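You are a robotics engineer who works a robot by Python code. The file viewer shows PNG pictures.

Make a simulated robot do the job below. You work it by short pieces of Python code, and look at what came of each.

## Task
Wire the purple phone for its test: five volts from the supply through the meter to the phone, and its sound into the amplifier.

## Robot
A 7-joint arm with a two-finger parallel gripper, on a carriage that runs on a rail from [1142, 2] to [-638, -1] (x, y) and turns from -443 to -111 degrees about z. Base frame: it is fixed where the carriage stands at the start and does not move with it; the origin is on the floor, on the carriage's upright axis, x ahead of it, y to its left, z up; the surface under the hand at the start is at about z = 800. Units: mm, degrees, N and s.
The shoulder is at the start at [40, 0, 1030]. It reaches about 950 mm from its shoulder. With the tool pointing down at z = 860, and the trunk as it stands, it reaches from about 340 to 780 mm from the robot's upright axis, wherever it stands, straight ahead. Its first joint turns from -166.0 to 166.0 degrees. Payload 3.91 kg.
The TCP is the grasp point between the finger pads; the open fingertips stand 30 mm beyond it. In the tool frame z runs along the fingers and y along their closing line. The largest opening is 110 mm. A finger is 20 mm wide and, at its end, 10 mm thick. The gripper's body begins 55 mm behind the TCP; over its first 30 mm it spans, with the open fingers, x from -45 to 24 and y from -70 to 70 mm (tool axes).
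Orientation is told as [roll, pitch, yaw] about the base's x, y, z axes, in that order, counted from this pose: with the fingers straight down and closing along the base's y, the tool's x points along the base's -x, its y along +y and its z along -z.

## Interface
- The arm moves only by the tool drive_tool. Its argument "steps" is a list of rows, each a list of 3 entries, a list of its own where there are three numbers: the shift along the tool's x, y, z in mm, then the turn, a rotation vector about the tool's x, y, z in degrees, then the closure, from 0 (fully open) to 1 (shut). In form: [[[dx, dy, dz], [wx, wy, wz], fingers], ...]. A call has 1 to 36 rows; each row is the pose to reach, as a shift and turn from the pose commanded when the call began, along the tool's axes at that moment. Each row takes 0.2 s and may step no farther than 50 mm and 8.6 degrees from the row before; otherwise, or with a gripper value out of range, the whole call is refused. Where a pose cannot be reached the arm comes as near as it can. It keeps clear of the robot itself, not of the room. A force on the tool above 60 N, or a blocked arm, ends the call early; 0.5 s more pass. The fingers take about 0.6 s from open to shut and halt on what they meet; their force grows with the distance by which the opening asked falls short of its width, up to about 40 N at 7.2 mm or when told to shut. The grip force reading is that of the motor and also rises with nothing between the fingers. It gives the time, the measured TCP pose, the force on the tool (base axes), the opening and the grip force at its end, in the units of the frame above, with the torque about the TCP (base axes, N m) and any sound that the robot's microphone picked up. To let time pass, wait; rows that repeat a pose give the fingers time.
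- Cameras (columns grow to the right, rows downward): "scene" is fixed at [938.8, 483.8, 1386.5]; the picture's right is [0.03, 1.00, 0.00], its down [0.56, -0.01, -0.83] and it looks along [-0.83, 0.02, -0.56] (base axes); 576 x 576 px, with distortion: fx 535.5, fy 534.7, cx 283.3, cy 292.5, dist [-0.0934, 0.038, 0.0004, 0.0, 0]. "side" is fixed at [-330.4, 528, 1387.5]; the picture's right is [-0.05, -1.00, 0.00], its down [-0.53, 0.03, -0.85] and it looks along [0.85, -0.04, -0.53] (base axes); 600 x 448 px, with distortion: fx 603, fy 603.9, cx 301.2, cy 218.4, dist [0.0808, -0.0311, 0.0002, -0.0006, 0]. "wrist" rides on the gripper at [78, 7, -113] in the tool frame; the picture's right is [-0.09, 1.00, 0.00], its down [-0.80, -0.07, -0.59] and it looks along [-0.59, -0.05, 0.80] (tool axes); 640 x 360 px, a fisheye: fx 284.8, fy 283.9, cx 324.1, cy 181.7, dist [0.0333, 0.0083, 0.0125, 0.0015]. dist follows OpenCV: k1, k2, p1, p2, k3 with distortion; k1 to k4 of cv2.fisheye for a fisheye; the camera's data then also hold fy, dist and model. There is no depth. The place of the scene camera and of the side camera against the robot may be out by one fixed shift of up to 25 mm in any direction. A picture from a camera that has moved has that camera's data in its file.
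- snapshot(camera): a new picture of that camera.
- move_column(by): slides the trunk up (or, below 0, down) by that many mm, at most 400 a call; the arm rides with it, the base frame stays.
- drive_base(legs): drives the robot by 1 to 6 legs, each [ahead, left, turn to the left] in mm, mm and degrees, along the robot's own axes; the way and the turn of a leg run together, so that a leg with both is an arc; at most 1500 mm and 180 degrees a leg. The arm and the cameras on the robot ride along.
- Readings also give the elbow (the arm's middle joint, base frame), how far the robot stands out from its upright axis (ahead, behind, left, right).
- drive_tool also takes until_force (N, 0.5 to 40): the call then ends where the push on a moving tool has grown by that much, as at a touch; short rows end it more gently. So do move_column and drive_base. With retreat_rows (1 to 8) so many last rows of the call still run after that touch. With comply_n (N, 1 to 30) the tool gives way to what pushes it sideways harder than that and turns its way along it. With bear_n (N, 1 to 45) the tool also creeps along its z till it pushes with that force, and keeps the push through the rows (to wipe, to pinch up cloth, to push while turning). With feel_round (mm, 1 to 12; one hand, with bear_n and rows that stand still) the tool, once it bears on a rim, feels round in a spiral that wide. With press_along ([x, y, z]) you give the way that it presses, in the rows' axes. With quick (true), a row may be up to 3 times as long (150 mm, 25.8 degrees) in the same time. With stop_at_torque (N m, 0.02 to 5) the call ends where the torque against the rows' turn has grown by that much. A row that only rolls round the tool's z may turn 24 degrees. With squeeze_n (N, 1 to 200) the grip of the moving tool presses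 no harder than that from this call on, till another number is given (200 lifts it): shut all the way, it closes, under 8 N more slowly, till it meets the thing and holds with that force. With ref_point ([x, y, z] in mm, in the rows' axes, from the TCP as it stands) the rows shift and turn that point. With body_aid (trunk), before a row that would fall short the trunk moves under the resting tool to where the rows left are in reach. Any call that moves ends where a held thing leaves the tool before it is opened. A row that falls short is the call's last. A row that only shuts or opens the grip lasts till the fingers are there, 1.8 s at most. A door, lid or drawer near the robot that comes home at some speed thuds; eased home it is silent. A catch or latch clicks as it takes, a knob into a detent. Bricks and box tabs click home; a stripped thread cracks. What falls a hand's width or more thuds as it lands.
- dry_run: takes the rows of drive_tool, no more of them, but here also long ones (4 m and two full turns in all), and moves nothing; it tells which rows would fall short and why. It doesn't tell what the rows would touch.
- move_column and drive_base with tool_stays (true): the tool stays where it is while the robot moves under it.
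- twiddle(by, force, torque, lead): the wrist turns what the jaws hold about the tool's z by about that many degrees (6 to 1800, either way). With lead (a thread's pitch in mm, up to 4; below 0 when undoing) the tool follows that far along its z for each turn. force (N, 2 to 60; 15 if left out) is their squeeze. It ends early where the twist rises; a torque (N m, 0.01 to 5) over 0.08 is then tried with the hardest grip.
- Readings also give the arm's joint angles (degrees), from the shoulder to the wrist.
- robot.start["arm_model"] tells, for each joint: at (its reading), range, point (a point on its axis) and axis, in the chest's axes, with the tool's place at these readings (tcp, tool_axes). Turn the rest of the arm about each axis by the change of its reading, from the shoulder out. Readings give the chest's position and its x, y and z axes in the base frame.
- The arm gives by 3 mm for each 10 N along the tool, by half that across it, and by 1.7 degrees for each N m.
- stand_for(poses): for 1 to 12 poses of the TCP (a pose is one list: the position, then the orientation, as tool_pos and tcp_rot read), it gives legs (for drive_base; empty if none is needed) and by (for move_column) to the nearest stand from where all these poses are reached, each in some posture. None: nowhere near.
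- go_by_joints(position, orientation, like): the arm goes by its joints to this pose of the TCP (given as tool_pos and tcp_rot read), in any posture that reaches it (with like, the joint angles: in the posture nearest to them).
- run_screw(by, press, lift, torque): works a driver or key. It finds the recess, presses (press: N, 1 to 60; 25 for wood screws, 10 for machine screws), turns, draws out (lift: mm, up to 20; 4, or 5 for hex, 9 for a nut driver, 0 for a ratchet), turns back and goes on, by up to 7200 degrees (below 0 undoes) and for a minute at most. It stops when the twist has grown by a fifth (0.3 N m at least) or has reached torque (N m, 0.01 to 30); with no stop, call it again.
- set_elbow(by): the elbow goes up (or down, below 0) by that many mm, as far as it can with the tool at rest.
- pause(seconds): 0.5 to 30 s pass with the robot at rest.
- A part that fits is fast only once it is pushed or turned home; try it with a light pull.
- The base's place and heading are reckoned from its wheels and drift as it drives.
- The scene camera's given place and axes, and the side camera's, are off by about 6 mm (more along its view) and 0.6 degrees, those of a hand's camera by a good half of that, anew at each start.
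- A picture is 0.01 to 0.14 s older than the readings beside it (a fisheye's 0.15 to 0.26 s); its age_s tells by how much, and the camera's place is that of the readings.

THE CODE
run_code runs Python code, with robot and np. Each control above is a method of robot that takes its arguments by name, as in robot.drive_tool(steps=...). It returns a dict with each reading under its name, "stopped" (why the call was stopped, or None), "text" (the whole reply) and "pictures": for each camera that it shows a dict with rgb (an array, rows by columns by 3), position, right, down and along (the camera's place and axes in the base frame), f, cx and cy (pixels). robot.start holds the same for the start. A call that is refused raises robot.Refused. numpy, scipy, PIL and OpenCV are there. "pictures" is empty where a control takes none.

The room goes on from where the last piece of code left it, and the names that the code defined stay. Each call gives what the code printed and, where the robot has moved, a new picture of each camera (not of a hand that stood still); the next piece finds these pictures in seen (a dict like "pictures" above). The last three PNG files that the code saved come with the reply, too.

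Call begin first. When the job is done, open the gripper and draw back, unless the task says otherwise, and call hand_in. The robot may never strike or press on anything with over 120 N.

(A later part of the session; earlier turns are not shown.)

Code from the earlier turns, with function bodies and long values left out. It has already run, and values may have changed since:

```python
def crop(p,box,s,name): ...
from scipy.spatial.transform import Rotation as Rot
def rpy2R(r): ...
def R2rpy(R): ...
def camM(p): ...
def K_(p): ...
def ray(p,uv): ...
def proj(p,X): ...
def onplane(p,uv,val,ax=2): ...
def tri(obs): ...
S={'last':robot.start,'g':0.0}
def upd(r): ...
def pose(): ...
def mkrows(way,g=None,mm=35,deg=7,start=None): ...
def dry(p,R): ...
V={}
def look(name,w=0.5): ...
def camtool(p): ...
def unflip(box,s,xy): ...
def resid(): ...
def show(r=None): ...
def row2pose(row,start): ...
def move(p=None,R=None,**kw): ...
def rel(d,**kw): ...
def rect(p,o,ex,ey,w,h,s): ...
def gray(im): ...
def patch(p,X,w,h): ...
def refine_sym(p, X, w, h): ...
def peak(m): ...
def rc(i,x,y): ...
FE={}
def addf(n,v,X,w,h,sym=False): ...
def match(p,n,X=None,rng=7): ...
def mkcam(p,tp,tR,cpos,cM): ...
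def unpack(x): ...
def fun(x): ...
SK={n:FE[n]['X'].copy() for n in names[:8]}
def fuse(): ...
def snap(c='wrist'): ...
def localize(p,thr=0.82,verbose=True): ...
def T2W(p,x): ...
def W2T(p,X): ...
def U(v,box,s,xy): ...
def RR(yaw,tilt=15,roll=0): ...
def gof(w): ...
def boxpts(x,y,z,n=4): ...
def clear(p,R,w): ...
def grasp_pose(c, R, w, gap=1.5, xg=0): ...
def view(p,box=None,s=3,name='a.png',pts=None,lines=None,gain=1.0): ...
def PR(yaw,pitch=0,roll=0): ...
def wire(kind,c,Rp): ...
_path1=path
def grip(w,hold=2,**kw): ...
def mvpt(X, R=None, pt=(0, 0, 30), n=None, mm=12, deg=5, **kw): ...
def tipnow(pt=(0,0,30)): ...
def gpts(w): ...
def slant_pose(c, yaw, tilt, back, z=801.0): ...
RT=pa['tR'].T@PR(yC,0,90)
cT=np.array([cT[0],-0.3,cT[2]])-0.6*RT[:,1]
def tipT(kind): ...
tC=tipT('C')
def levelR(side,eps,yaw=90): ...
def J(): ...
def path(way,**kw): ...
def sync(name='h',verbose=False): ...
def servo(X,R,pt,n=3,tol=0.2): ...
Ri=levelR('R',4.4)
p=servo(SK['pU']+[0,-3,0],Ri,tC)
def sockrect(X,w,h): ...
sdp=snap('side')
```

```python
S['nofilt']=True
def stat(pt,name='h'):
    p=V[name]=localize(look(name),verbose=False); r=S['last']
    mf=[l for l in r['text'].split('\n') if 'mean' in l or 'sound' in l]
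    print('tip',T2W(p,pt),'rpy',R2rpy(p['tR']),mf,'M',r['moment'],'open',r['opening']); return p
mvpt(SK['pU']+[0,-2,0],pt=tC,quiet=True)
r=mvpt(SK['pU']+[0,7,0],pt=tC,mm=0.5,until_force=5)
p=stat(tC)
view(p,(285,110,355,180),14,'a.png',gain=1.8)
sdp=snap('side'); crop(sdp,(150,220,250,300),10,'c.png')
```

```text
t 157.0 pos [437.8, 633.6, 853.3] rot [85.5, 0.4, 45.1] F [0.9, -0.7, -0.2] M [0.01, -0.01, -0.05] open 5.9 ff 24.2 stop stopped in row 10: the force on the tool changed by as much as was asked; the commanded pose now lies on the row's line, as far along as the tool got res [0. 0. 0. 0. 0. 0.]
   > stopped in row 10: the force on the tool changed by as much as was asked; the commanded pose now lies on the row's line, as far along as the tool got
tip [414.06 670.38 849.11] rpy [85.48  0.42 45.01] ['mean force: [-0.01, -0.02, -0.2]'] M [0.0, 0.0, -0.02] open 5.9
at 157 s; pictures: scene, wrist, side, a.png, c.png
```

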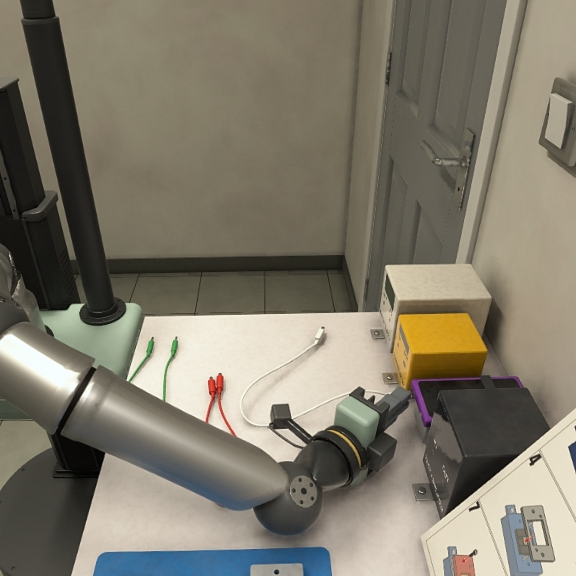

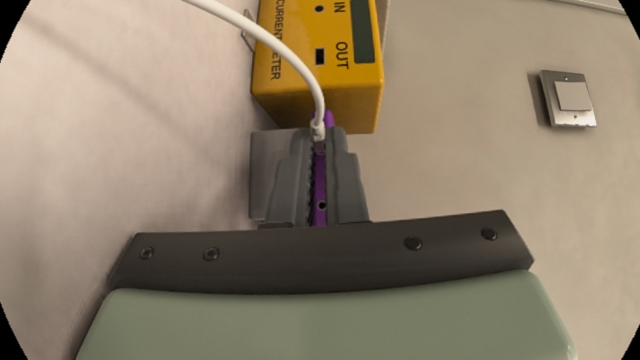

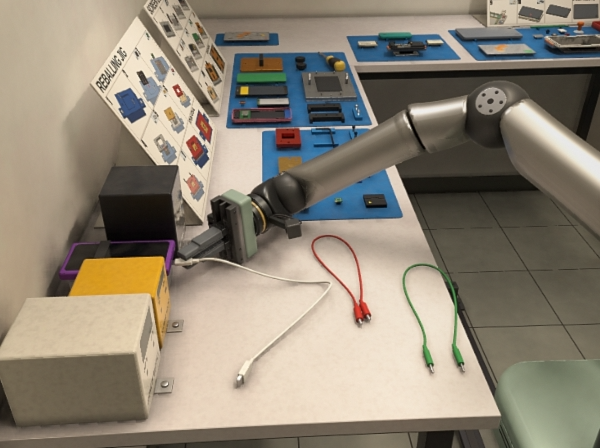

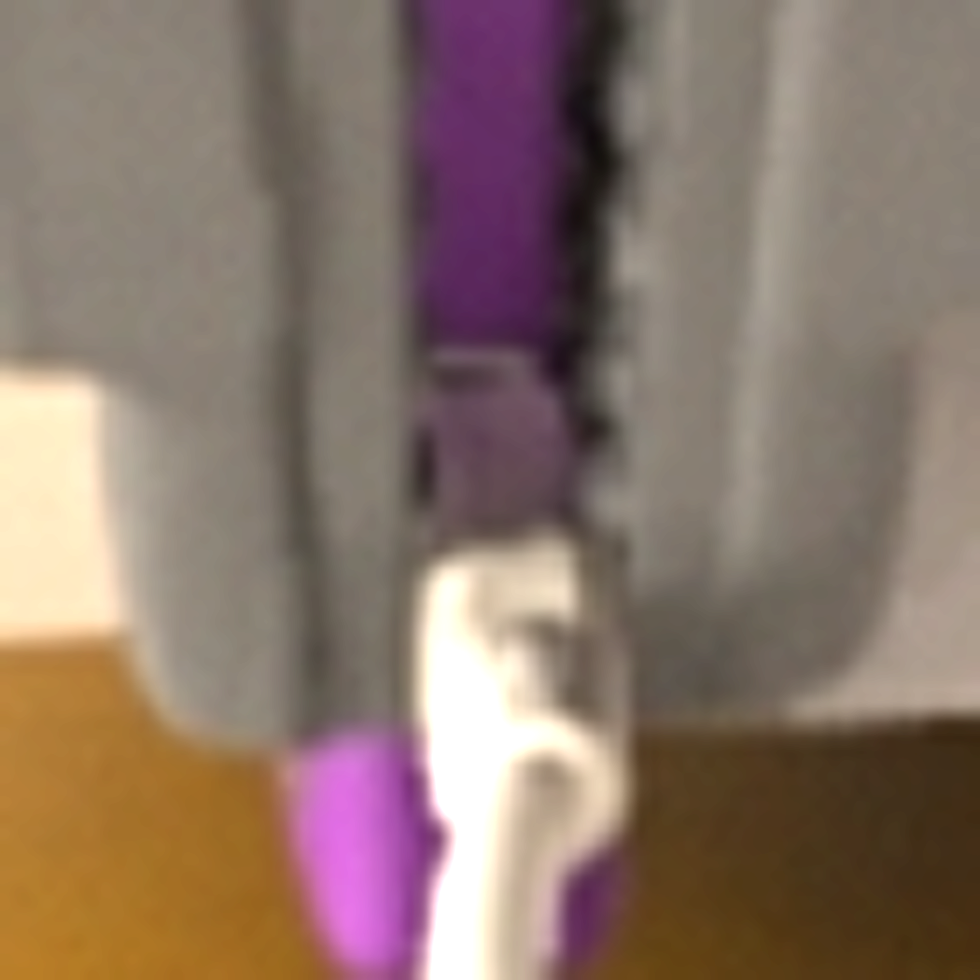

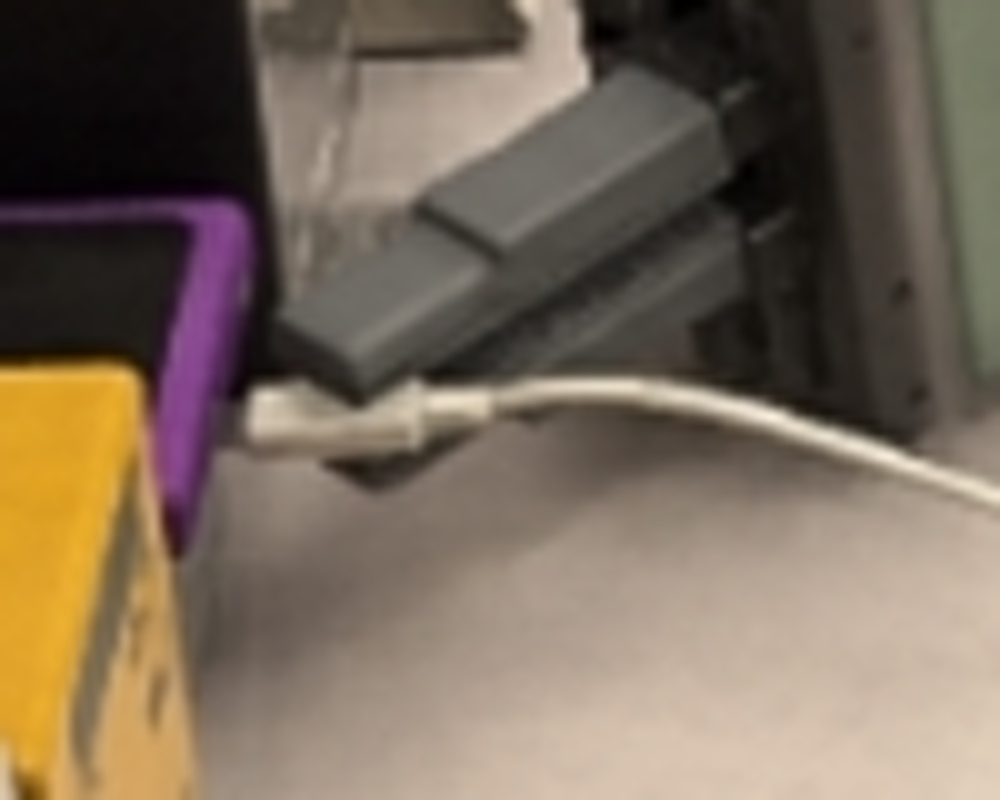

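```python
import re
def meanF():
    m=re.search(r'mean force: \[(.*?)\]',S['last']['text']); return np.array([float(x) for x in m.group(1).split(',')]) if m else None
rel([0,-2,0],quiet=True); p=sync()
p=servo(SK['pU']+[0,-1.5,0],Ri,tC,n=2)
def probe(sock,pt,dx,dz,dy=2.0):
    mvpt(sock+[dx,-1.5,dz],pt=pt,quiet=True)
    mvpt(sock+[dx,dy,dz],pt=pt,quiet=True,mm=1)
    p=localize(look('h',0.6),verbose=False); t=T2W(p,pt)-sock
    print((dx,dz),'tip',t,'F',meanF(),[l for l in S['last']['text'].split('\n') if 'sound' in l]); return t
for dx,dz in [(0,0),(0,0.6),(0,-0.6),(0.7,0),(-0.7,0),(0,1.3),(0,-1.2),(1.5,0),(-1.5,0)]:
    t=probe(SK['pU'],tC,dx,dz)
    if t[1]>1.6: break
    rel([0,-3.5,0],quiet=True)
```

```text
err [ 0.13 -0.21 -0.14] [ 0.09 -0.31 -0.01]
err [-0.05  0.19 -0.  ] [-0.12  0.06  0.15]
(0, 0) tip [0.14 0.52 0.01] F [ 0.82 -4.7  -2.72] []
(0, 0.6) tip [0.1  0.65 0.08] F [ 0.75 -5.41 -3.67] []
(0, -0.6) tip [-0.46  0.38  0.06] F [-0.56 -5.14 -0.67] []
(0.7, 0) tip [0.46 0.52 0.07] F [-0.06 -4.99  0.56] []
(-0.7, 0) tip [-0.04  0.41 -0.03] F [-0.66 -4.53  0.14] []
(0, 1.3) tip [0.8  0.28 0.08] F [-0.38 -5.72 -3.05] []
(0, -1.2) tip [ 0.42  0.46 -0.05] F [-0.52 -4.37  2.79] []
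(1.5, 0) tip [ 2.26  0.04 -0.37] F [-0.09 -5.39  0.2 ] []
(-1.5, 0) tip [-0.3   0.41 -0.11] F [ 0.96 -3.06  0.09] []
at 184 s; pictures: scene, wrist, side
```

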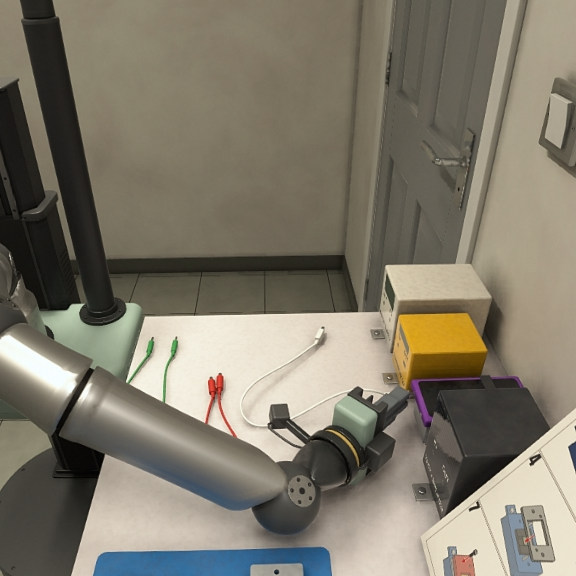

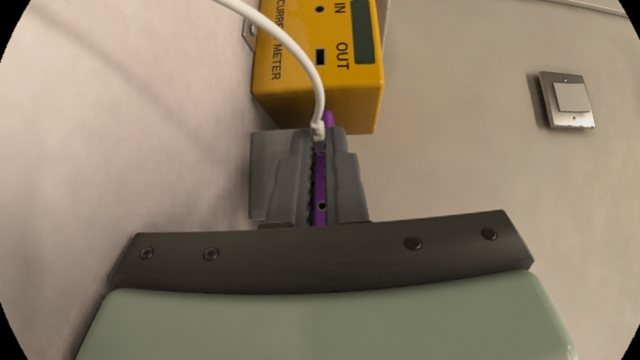

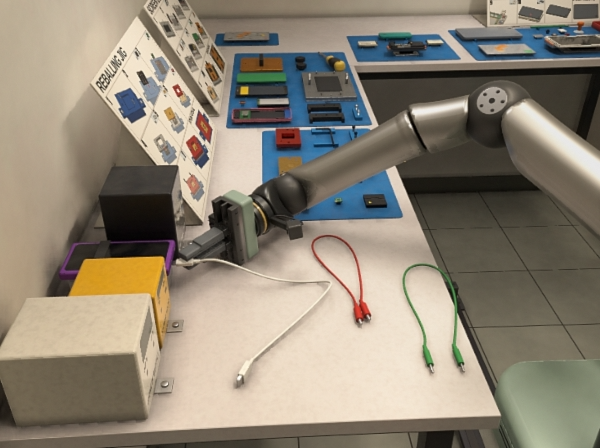

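```python
rel([0,-3.5,0],quiet=True); p=sync()
p=servo(SK['pU']+[0,-1.5,0],Ri,tC,n=2)
def pushsteps(sock,pt,dx,dz,dys,fmax=16):
    for dy in dys:
        mvpt(sock+[dx,dy,dz],pt=pt,quiet=True,mm=1)
        p=V['h']=localize(look('h',0.6),verbose=False); t=T2W(p,pt)-sock; F=meanF()
        print(dy,'tip',t,'F',F,'open',S['last']['opening'],[l for l in S['last']['text'].split('\n') if 'sound' in l])
        if np.linalg.norm(F)>fmax: break
    return p
p=pushsteps(SK['pU'],tC,0,-0.2,[1,2,3,4,5,6,7,8],fmax=14)
view(p,(285,110,355,180),14,'a.png',gain=1.8)
sdp=snap('side'); crop(sdp,(150,220,250,300),10,'c.png')
```

```text
err [-0.11  0.29  0.02] [-0.    0.01  0.04]
err [-0.13  0.32  0.02] [-0.    0.01  0.04]
1 tip [ 0.08 -0.29 -0.05] F [-0.49 -2.56 -0.43] open 5.9 []
2 tip [ 0.08  0.51 -0.02] F [-0.43 -4.3  -0.28] open 5.9 []
3 tip [ 0.11  0.73 -0.04] F [-0.62 -5.98  0.07] open 5.9 []
4 tip [ 0.11  1.49 -0.03] F [-0.46 -6.29  0.18] open 5.9 []
5 tip [ 0.12  1.73 -0.08] F [-0.73 -7.9   0.43] open 5.9 []
6 tip [ 0.28  1.74 -0.07] F [-1.12 -9.66 -1.85] open 5.9 []
7 tip [ 0.22  1.98 -0.02] F [ -1.44 -10.86  -0.44] open 5.9 []
few [('mO', array([319.29,  54.25])), ('tOUT', array([341.69,  52.4 ]))]
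8 tip [-0.42  3.67  0.47] F [ -1.63 -12.73  -0.28] open 5.9 []
at 196 s; pictures: scene, wrist, side, a.png, c.png
```

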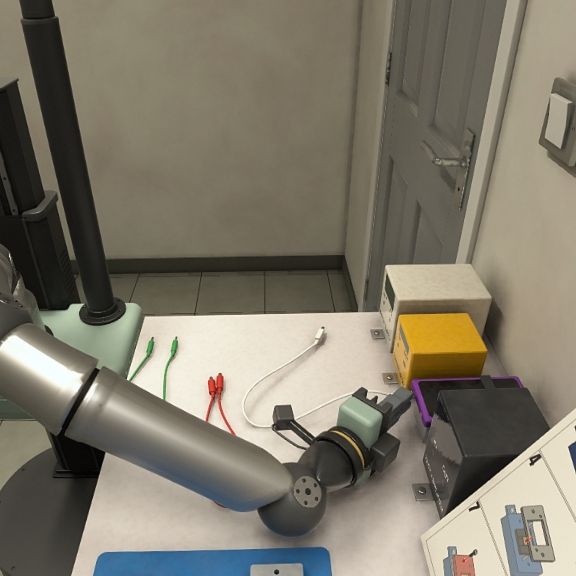

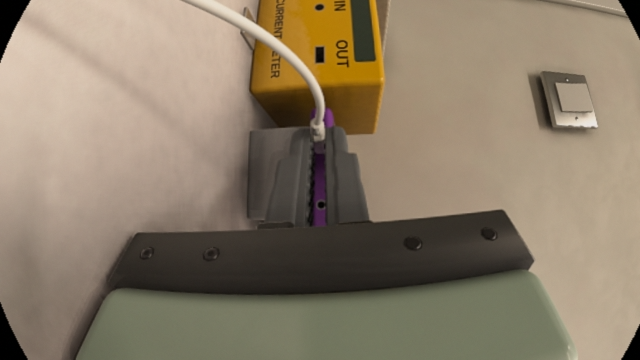

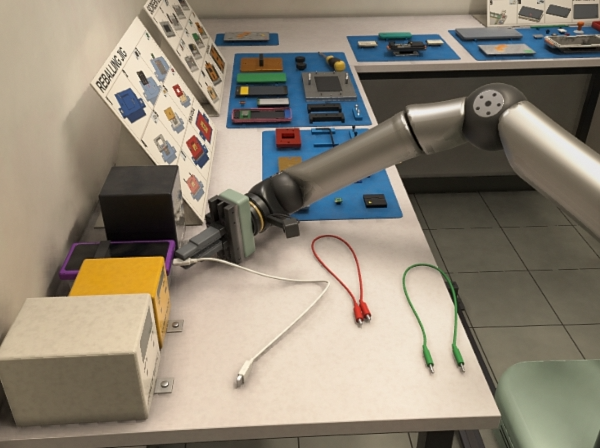

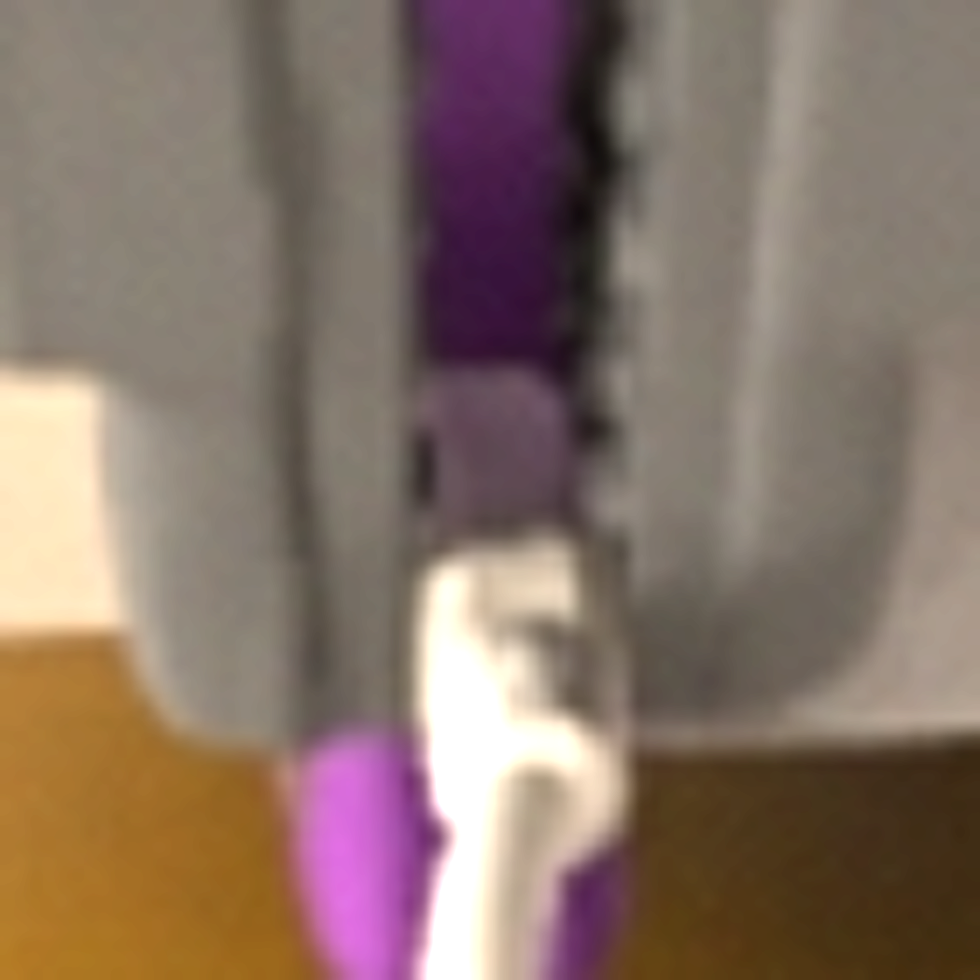

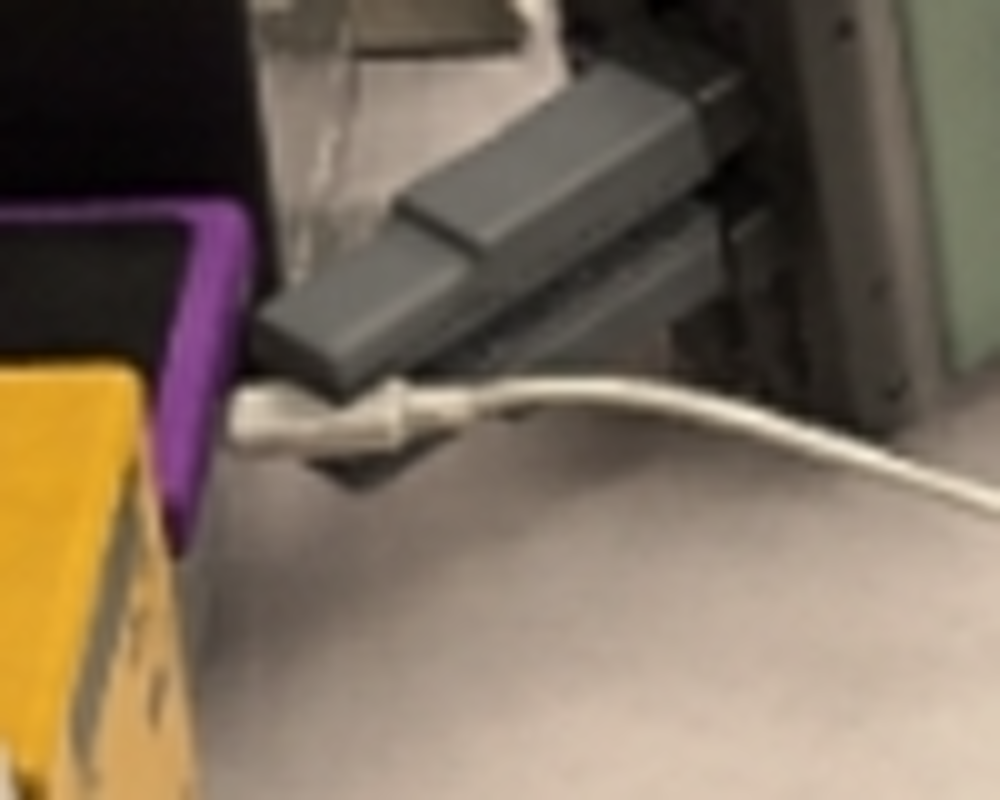

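```python
show()
for n in FE:
    uv,s=match(p,n,rng=4)
    if s>0.5: print(n,uv,s,proj(p,FE[n]['X']))
p=V['h']=localize(look('h',0.6),thr=0.7); print(T2W(p,tC)-SK['pU'],R2rpy(Ri))
```

```text
t 196.0 pos [438.3, 637.3, 853.3] rot [85.4, 0.3, 45.5] F [-2.1, -10.6, -0.2] M [-0.02, 0.03, 0.3] open 5.9 ff 24.4 stop None res [-0.32 -4.25  0.74 -0.29  0.02  0.42]
   > mean force: [-1.63, -12.73, -0.28]
mO [319.29  54.25] 0.9767166376113892 [318.21  54.17]
pJ [320.5  204.44] 0.6842807531356812 [319.56 205.73]
tOUT [341.69  52.4 ] 0.977473258972168 [340.76  52.25]
tER [275.45  65.39] 0.7879620790481567 [274.27  65.36]
loc n 4 corr [ 0.84 -0.39 -0.37 -0.07 -0.07  0.05] rms 0.05 tp [439.04 637.31 852.83] rpy [85.42  0.17 45.26] tp-cmd [ 0.43 -4.24  0.28]
[ 0.32  3.67 -0.06] [85.58  0.07 45.04]
at 197 s; pictures: scene, wrist, side
```

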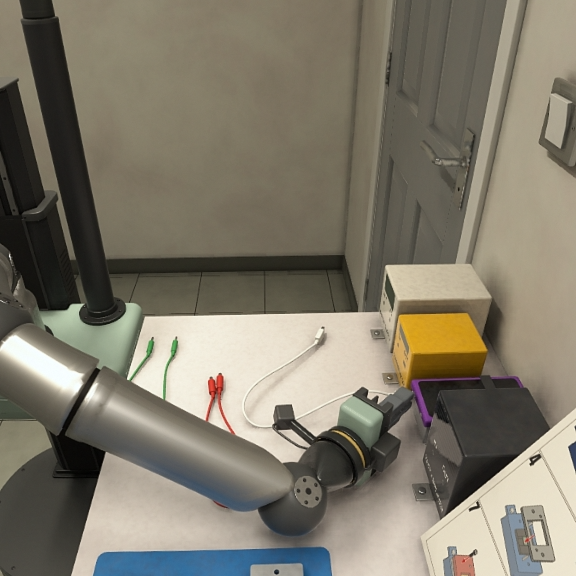

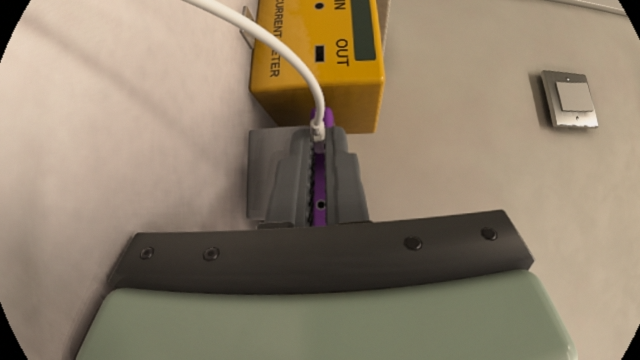

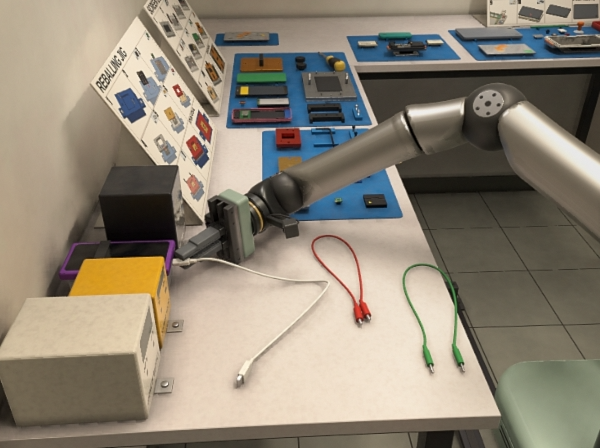

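```python
def fuse():
    p,R=pose(); pc,Rc=S['cmd']; e=resid(); F=meanF()
    loaded=F is not None and np.linalg.norm(F)>1.5
    w=1 if (loaded or np.abs(e[:3]).max()>3.5) else 0.3
    return pc+w*e[:3],Rot.from_rotvec(e[3:] if (loaded or np.abs(e[3:]).max()>.7) else 0.4*e[3:],degrees=True).as_matrix()@Rc
localize.__defaults__=(0.72,True)
def extra(r): return [l for l in r['text'].split('\n') if l.split(':')[0] not in ('t','tool_pos','tcp_rot','force','moment','opening','finger_force','joint angles','elbow','trunk travel left (down, up)','robot x, y, heading','stands out','chest position','chest axes',"joints allow a turn about the tool's z of",'mean force')]
def pushsteps(sock,pt,dx,dz,dys,fmax=16):
    for dy in dys:
        r=mvpt(sock+[dx,dy,dz],pt=pt,quiet=True,mm=1)
        p=V['h']=localize(look('h',0.6),verbose=False); t=T2W(p,pt)-sock; F=meanF()
        print(dy,'tip',t,'read',p['rp']+p['rR']@pt-sock,'F',F,'open',S['last']['opening'],extra(r),extra(S['last']))
        if np.linalg.norm(F)>fmax: break
    return p
p=pushsteps(SK['pU'],tC,-0.3,-0.2,[9,10,11,12,13,14],fmax=19)
view(p,(285,110,355,180),14,'a.png',gain=1.8)
sdp=snap('side'); crop(sdp,(150,220,250,300),10,'c.png')
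```

```text
9 tip [ 0.28  4.62 -0.13] read [-1.21  4.49  0.49] F [-1.53 -9.6  -1.7 ] open 5.9 ['heard: snap'] []
10 tip [ 0.28  5.19 -0.16] read [-1.46  5.84  0.27] F [ -0.93 -10.45  -0.16] open 5.9 [] []
11 tip [ 0.27  5.64 -0.18] read [-1.57  5.95  0.31] F [ -0.92 -11.23  -1.88] open 5.9 [] []
12 tip [ 0.27  5.65 -0.19] read [-0.86  5.02  1.01] F [ -1.23 -15.28  -2.32] open 5.9 [] []
13 tip [ 0.29  5.57 -0.18] read [-0.86  5.02  1.01] F [ -1.5  -16.4   -1.86] open 5.9 [] []
14 tip [ 0.29  5.54 -0.18] read [-0.83  5.08  1.01] F [ -1.82 -19.08  -1.74] open 5.9 [] []
at 202 s; pictures: scene, wrist, side, a.png, c.png
```

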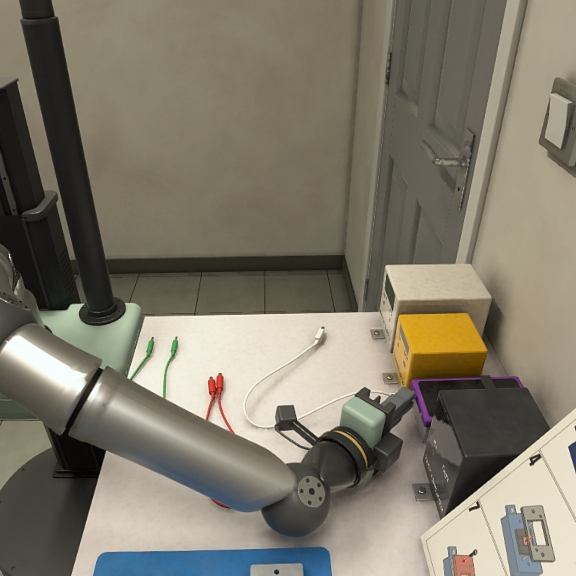

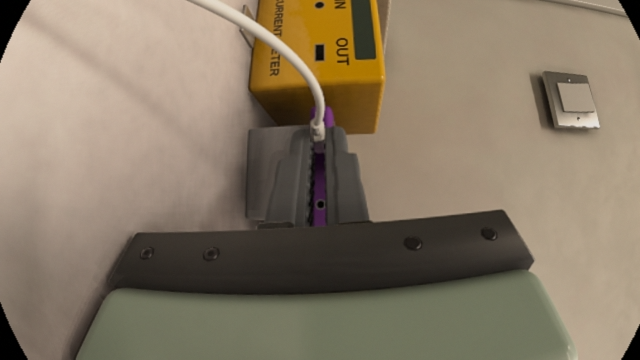

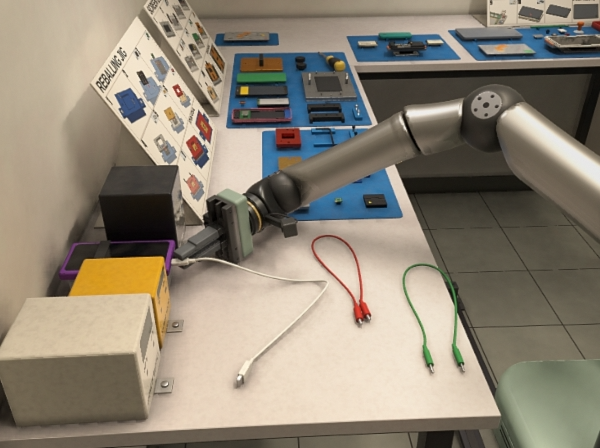

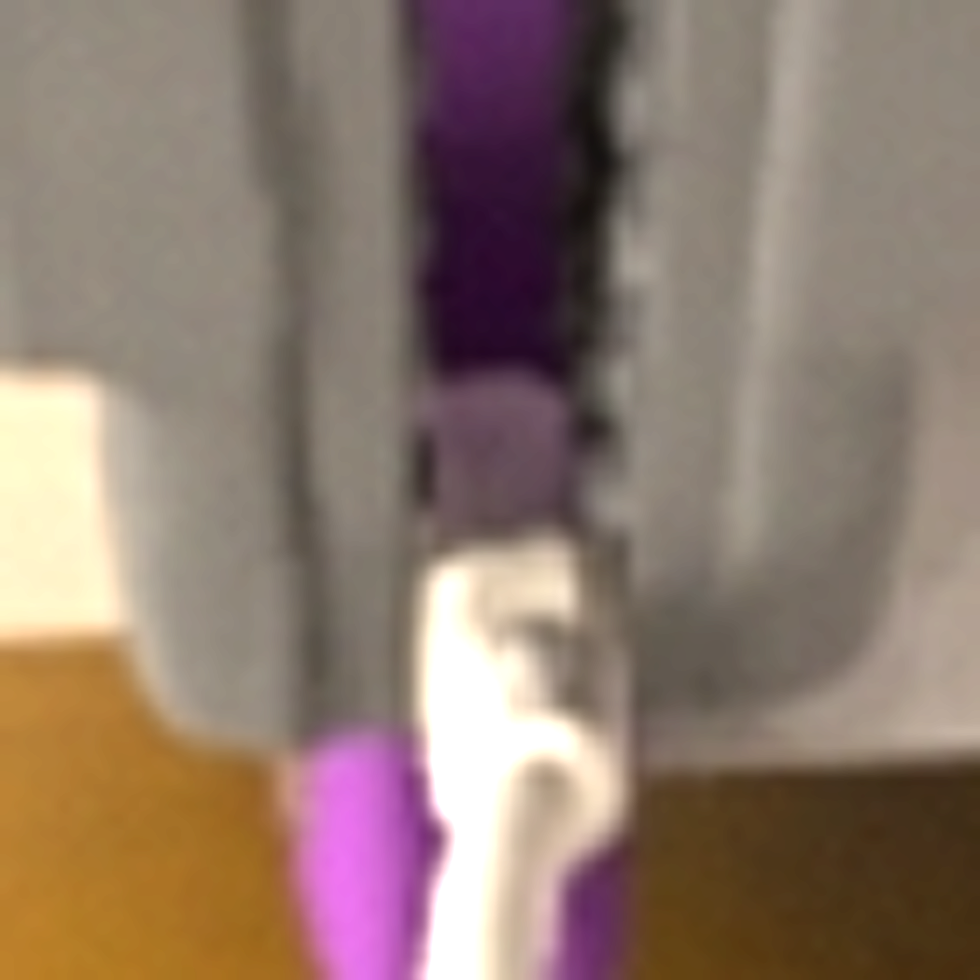

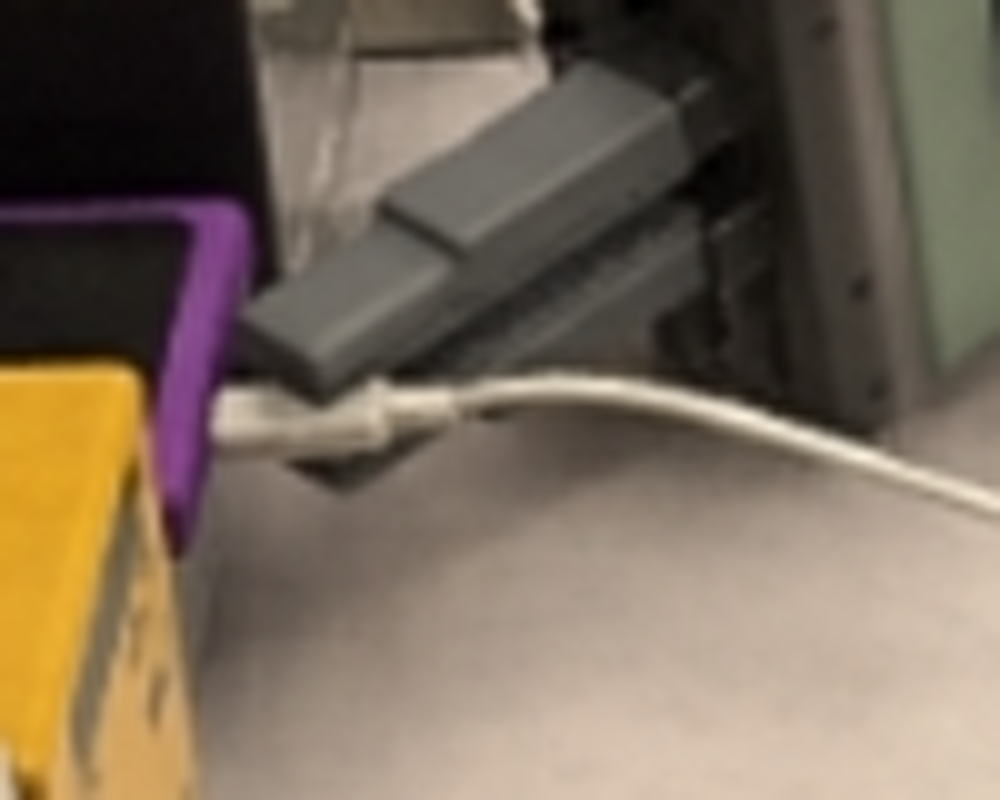

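```python
p=pushsteps(SK['pU'],tC,0.1,-0.2,[9,6,5,4.3],fmax=30)
```

```text
9 tip [ 0.34  5.53 -0.19] read [-0.75  5.03  0.92] F [-0.92 -9.35 -2.11] open 5.9 [] []
6 tip [ 0.36  5.51 -0.15] read [-0.73  5.05  0.99] F [ 0.61 -0.11 -3.09] open 5.9 [] []
5 tip [ 0.37  5.48 -0.14] read [-0.76  5.    1.01] F [-0.13  2.53 -3.68] open 5.9 [] []
4.3 tip [ 0.35  5.49 -0.14] read [-0.76  5.    1.01] F [-0.99  5.31 -3.88] open 5.9 [] []
at 207 s; pictures: scene, wrist, side
```

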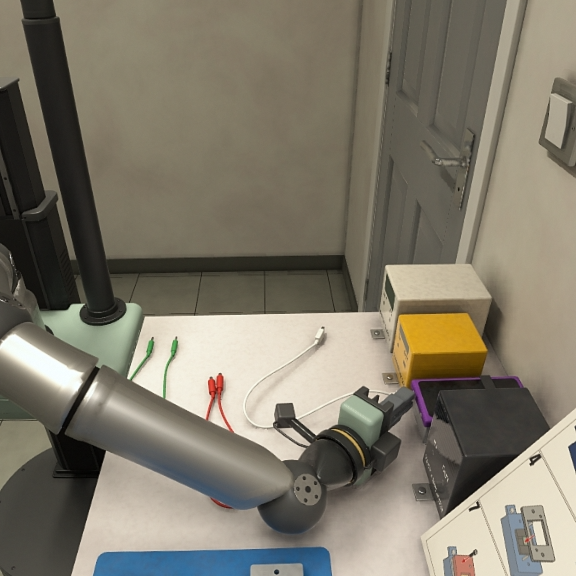

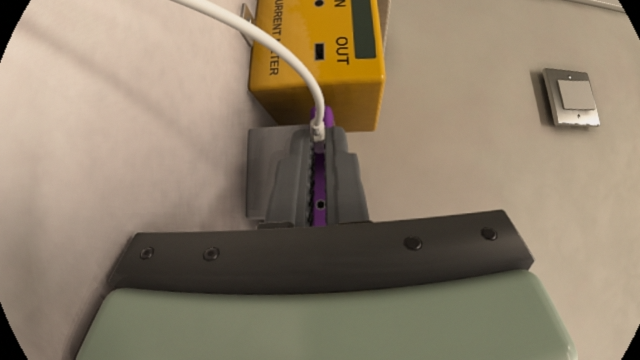

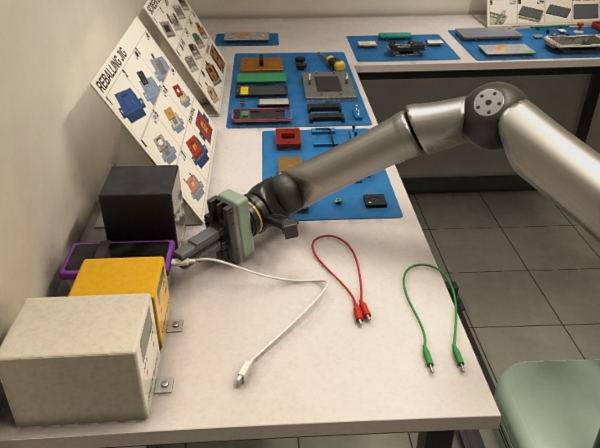

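```python
p=pushsteps(SK['pU'],tC,0.1,-0.4,[8,6.3],fmax=30)
grip(18); S['nofilt']=False
z=S['cmd'][1][:,2]
rel(-z*35+[0,0,1],mm=5,quiet=True)
rel([10,-10,60],quiet=True,mm=15)
sdp=snap('side'); crop(sdp,(150,220,250,300),10,'c.png')
move([430,560,950],RR(100,25),quiet=True); J()
r=upd(robot.set_elbow(by=150)); J()
mvpt([405,630,885],RR(90,15),g=gof(60),quiet=True); p=sync('y1',True)
view(p,(220,30,420,190),6,'a.png',gain=1.3)
```

```text
8 tip [ 0.32  5.56 -0.14] read [-0.78  4.99  1.  ] F [-1.18 -5.28 -2.06] open 5.9 [] []
6.3 tip [ 0.36  5.48 -0.15] read [-0.8  4.9  0.9] F [-0.15 -0.66 -3.67] open 5.9 [] []
t 211.0 pos [437.7, 638.4, 854.1] rot [85.3, 0.4, 44.9] F [-0.7, 0.4, 0.6] M [-0.01, -0.04, 0.02] open 18.1 ff 0.2 stop None res [-1.02 -1.45  1.74 -0.43  0.02 -0.18]
   > mean force: [-0.16, -0.11, -0.75]
J [-40.5, 27.2, 29.3, 89.4, 1.6, 45.3, -36.1] elbow [330.5, 147.4, 1243.8]
J [-52.7, 25.2, 12.3, 89.4, 13.4, 46.2, -44.5] elbow [299.5, 158.6, 1251.2]
loc n 16 corr [-0.77 -0.06 -0.01  0.17  0.07 -0.01] rms 0.06 tp [404.13 621.66 914.3 ] rpy [  0.07 -15.31  89.96] tp-cmd [-0.86 -0.41  0.2 ]
at 221 s; pictures: scene, wrist, side, c.png, a.png
```

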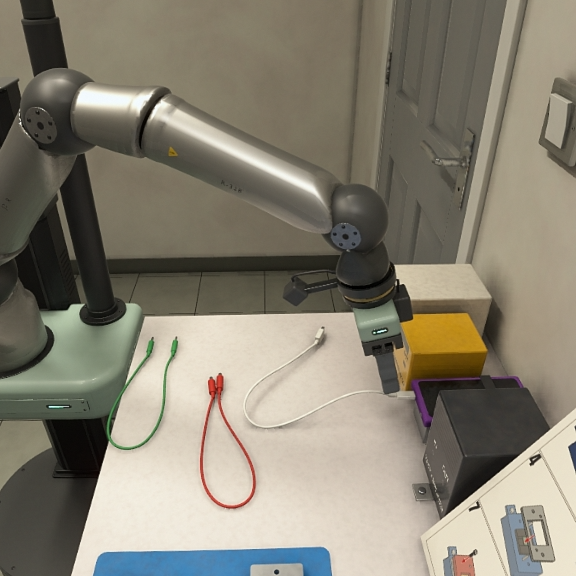

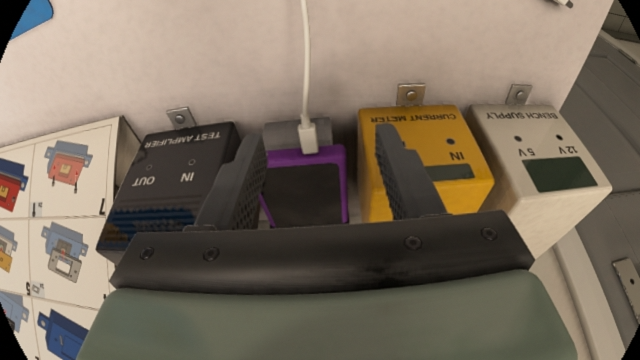

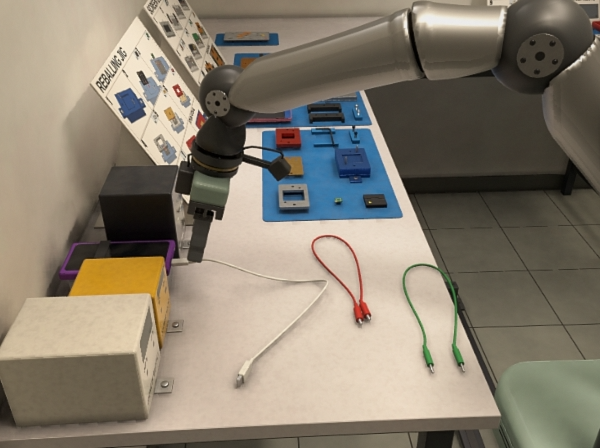

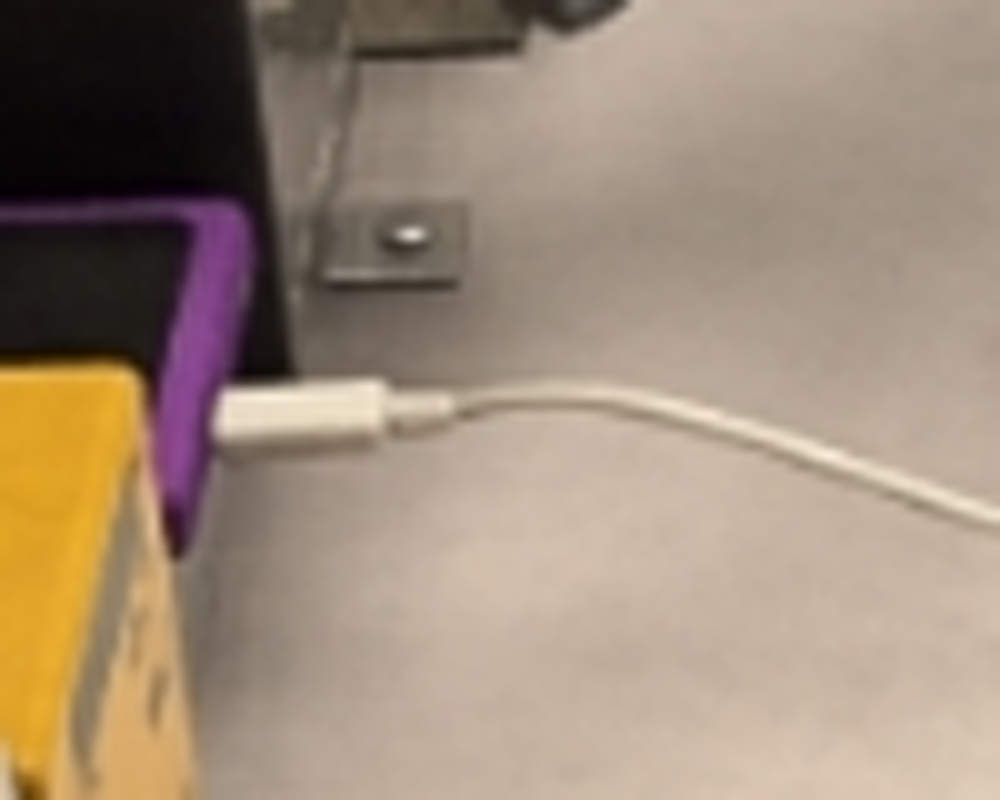

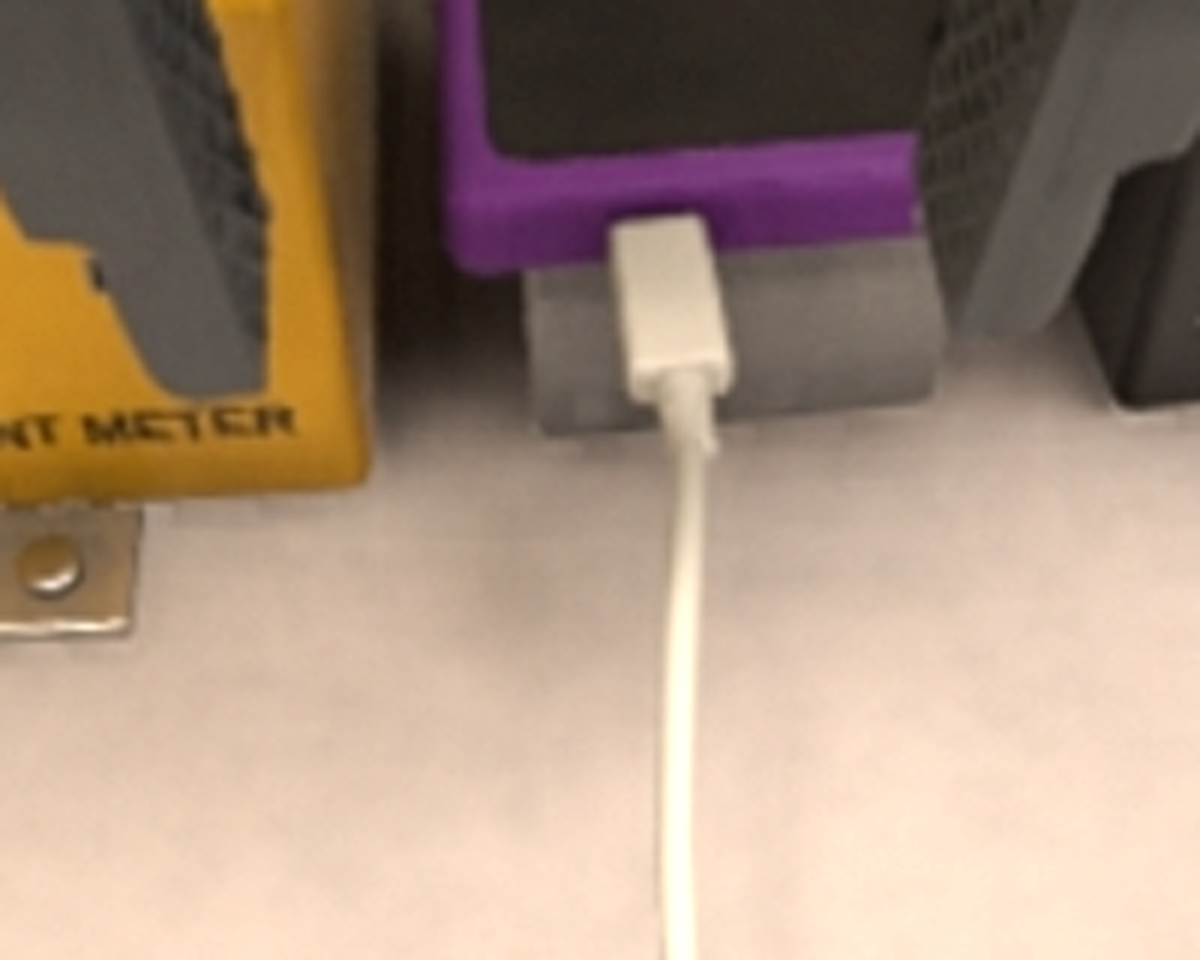

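```python
move([330,580,930],RR(85,20),quiet=True)
mvpt([232,580,840],RR(72,25),g=gof(70),quiet=True,mm=25); p=sync('A1',True); bA1=(240,30,400,170); view(p,bA1,7,'a.png',gain=1.2); J()
mvpt([235,555,845],RR(150,5),quiet=True,mm=25); p=sync('A2',True); bA2=(240,30,400,170); view(p,bA2,7,'b.png',gain=1.2); J()
```

```text
loc n 3 corr [ 0.3  -0.2   0.04 -0.03  0.07 -0.08] rms 0.02 tp [228.43 567.97 867.29] rpy [  0.02 -24.86  71.89] tp-cmd [ 0.33 -0.06  0.1 ]
J [-94.7, 23.5, -7.7, 106.3, -8.5, 26.7, 23.2] elbow [180.0, 184.6, 1251.0]
loc n 7 corr [-0.42 -0.2  -0.06  0.07  0.03  0.02] rms 0.04 tp [236.96 553.84 874.46] rpy [  0.    -5.06 150.13] tp-cmd [-0.37  0.03 -0.32]
J [-68.3, 31.2, 20.8, 91.2, -7.2, 57.4, -60.2] elbow [259.6, 214.7, 1227.1]
at 228 s; pictures: scene, wrist, side, a.png, b.png
```

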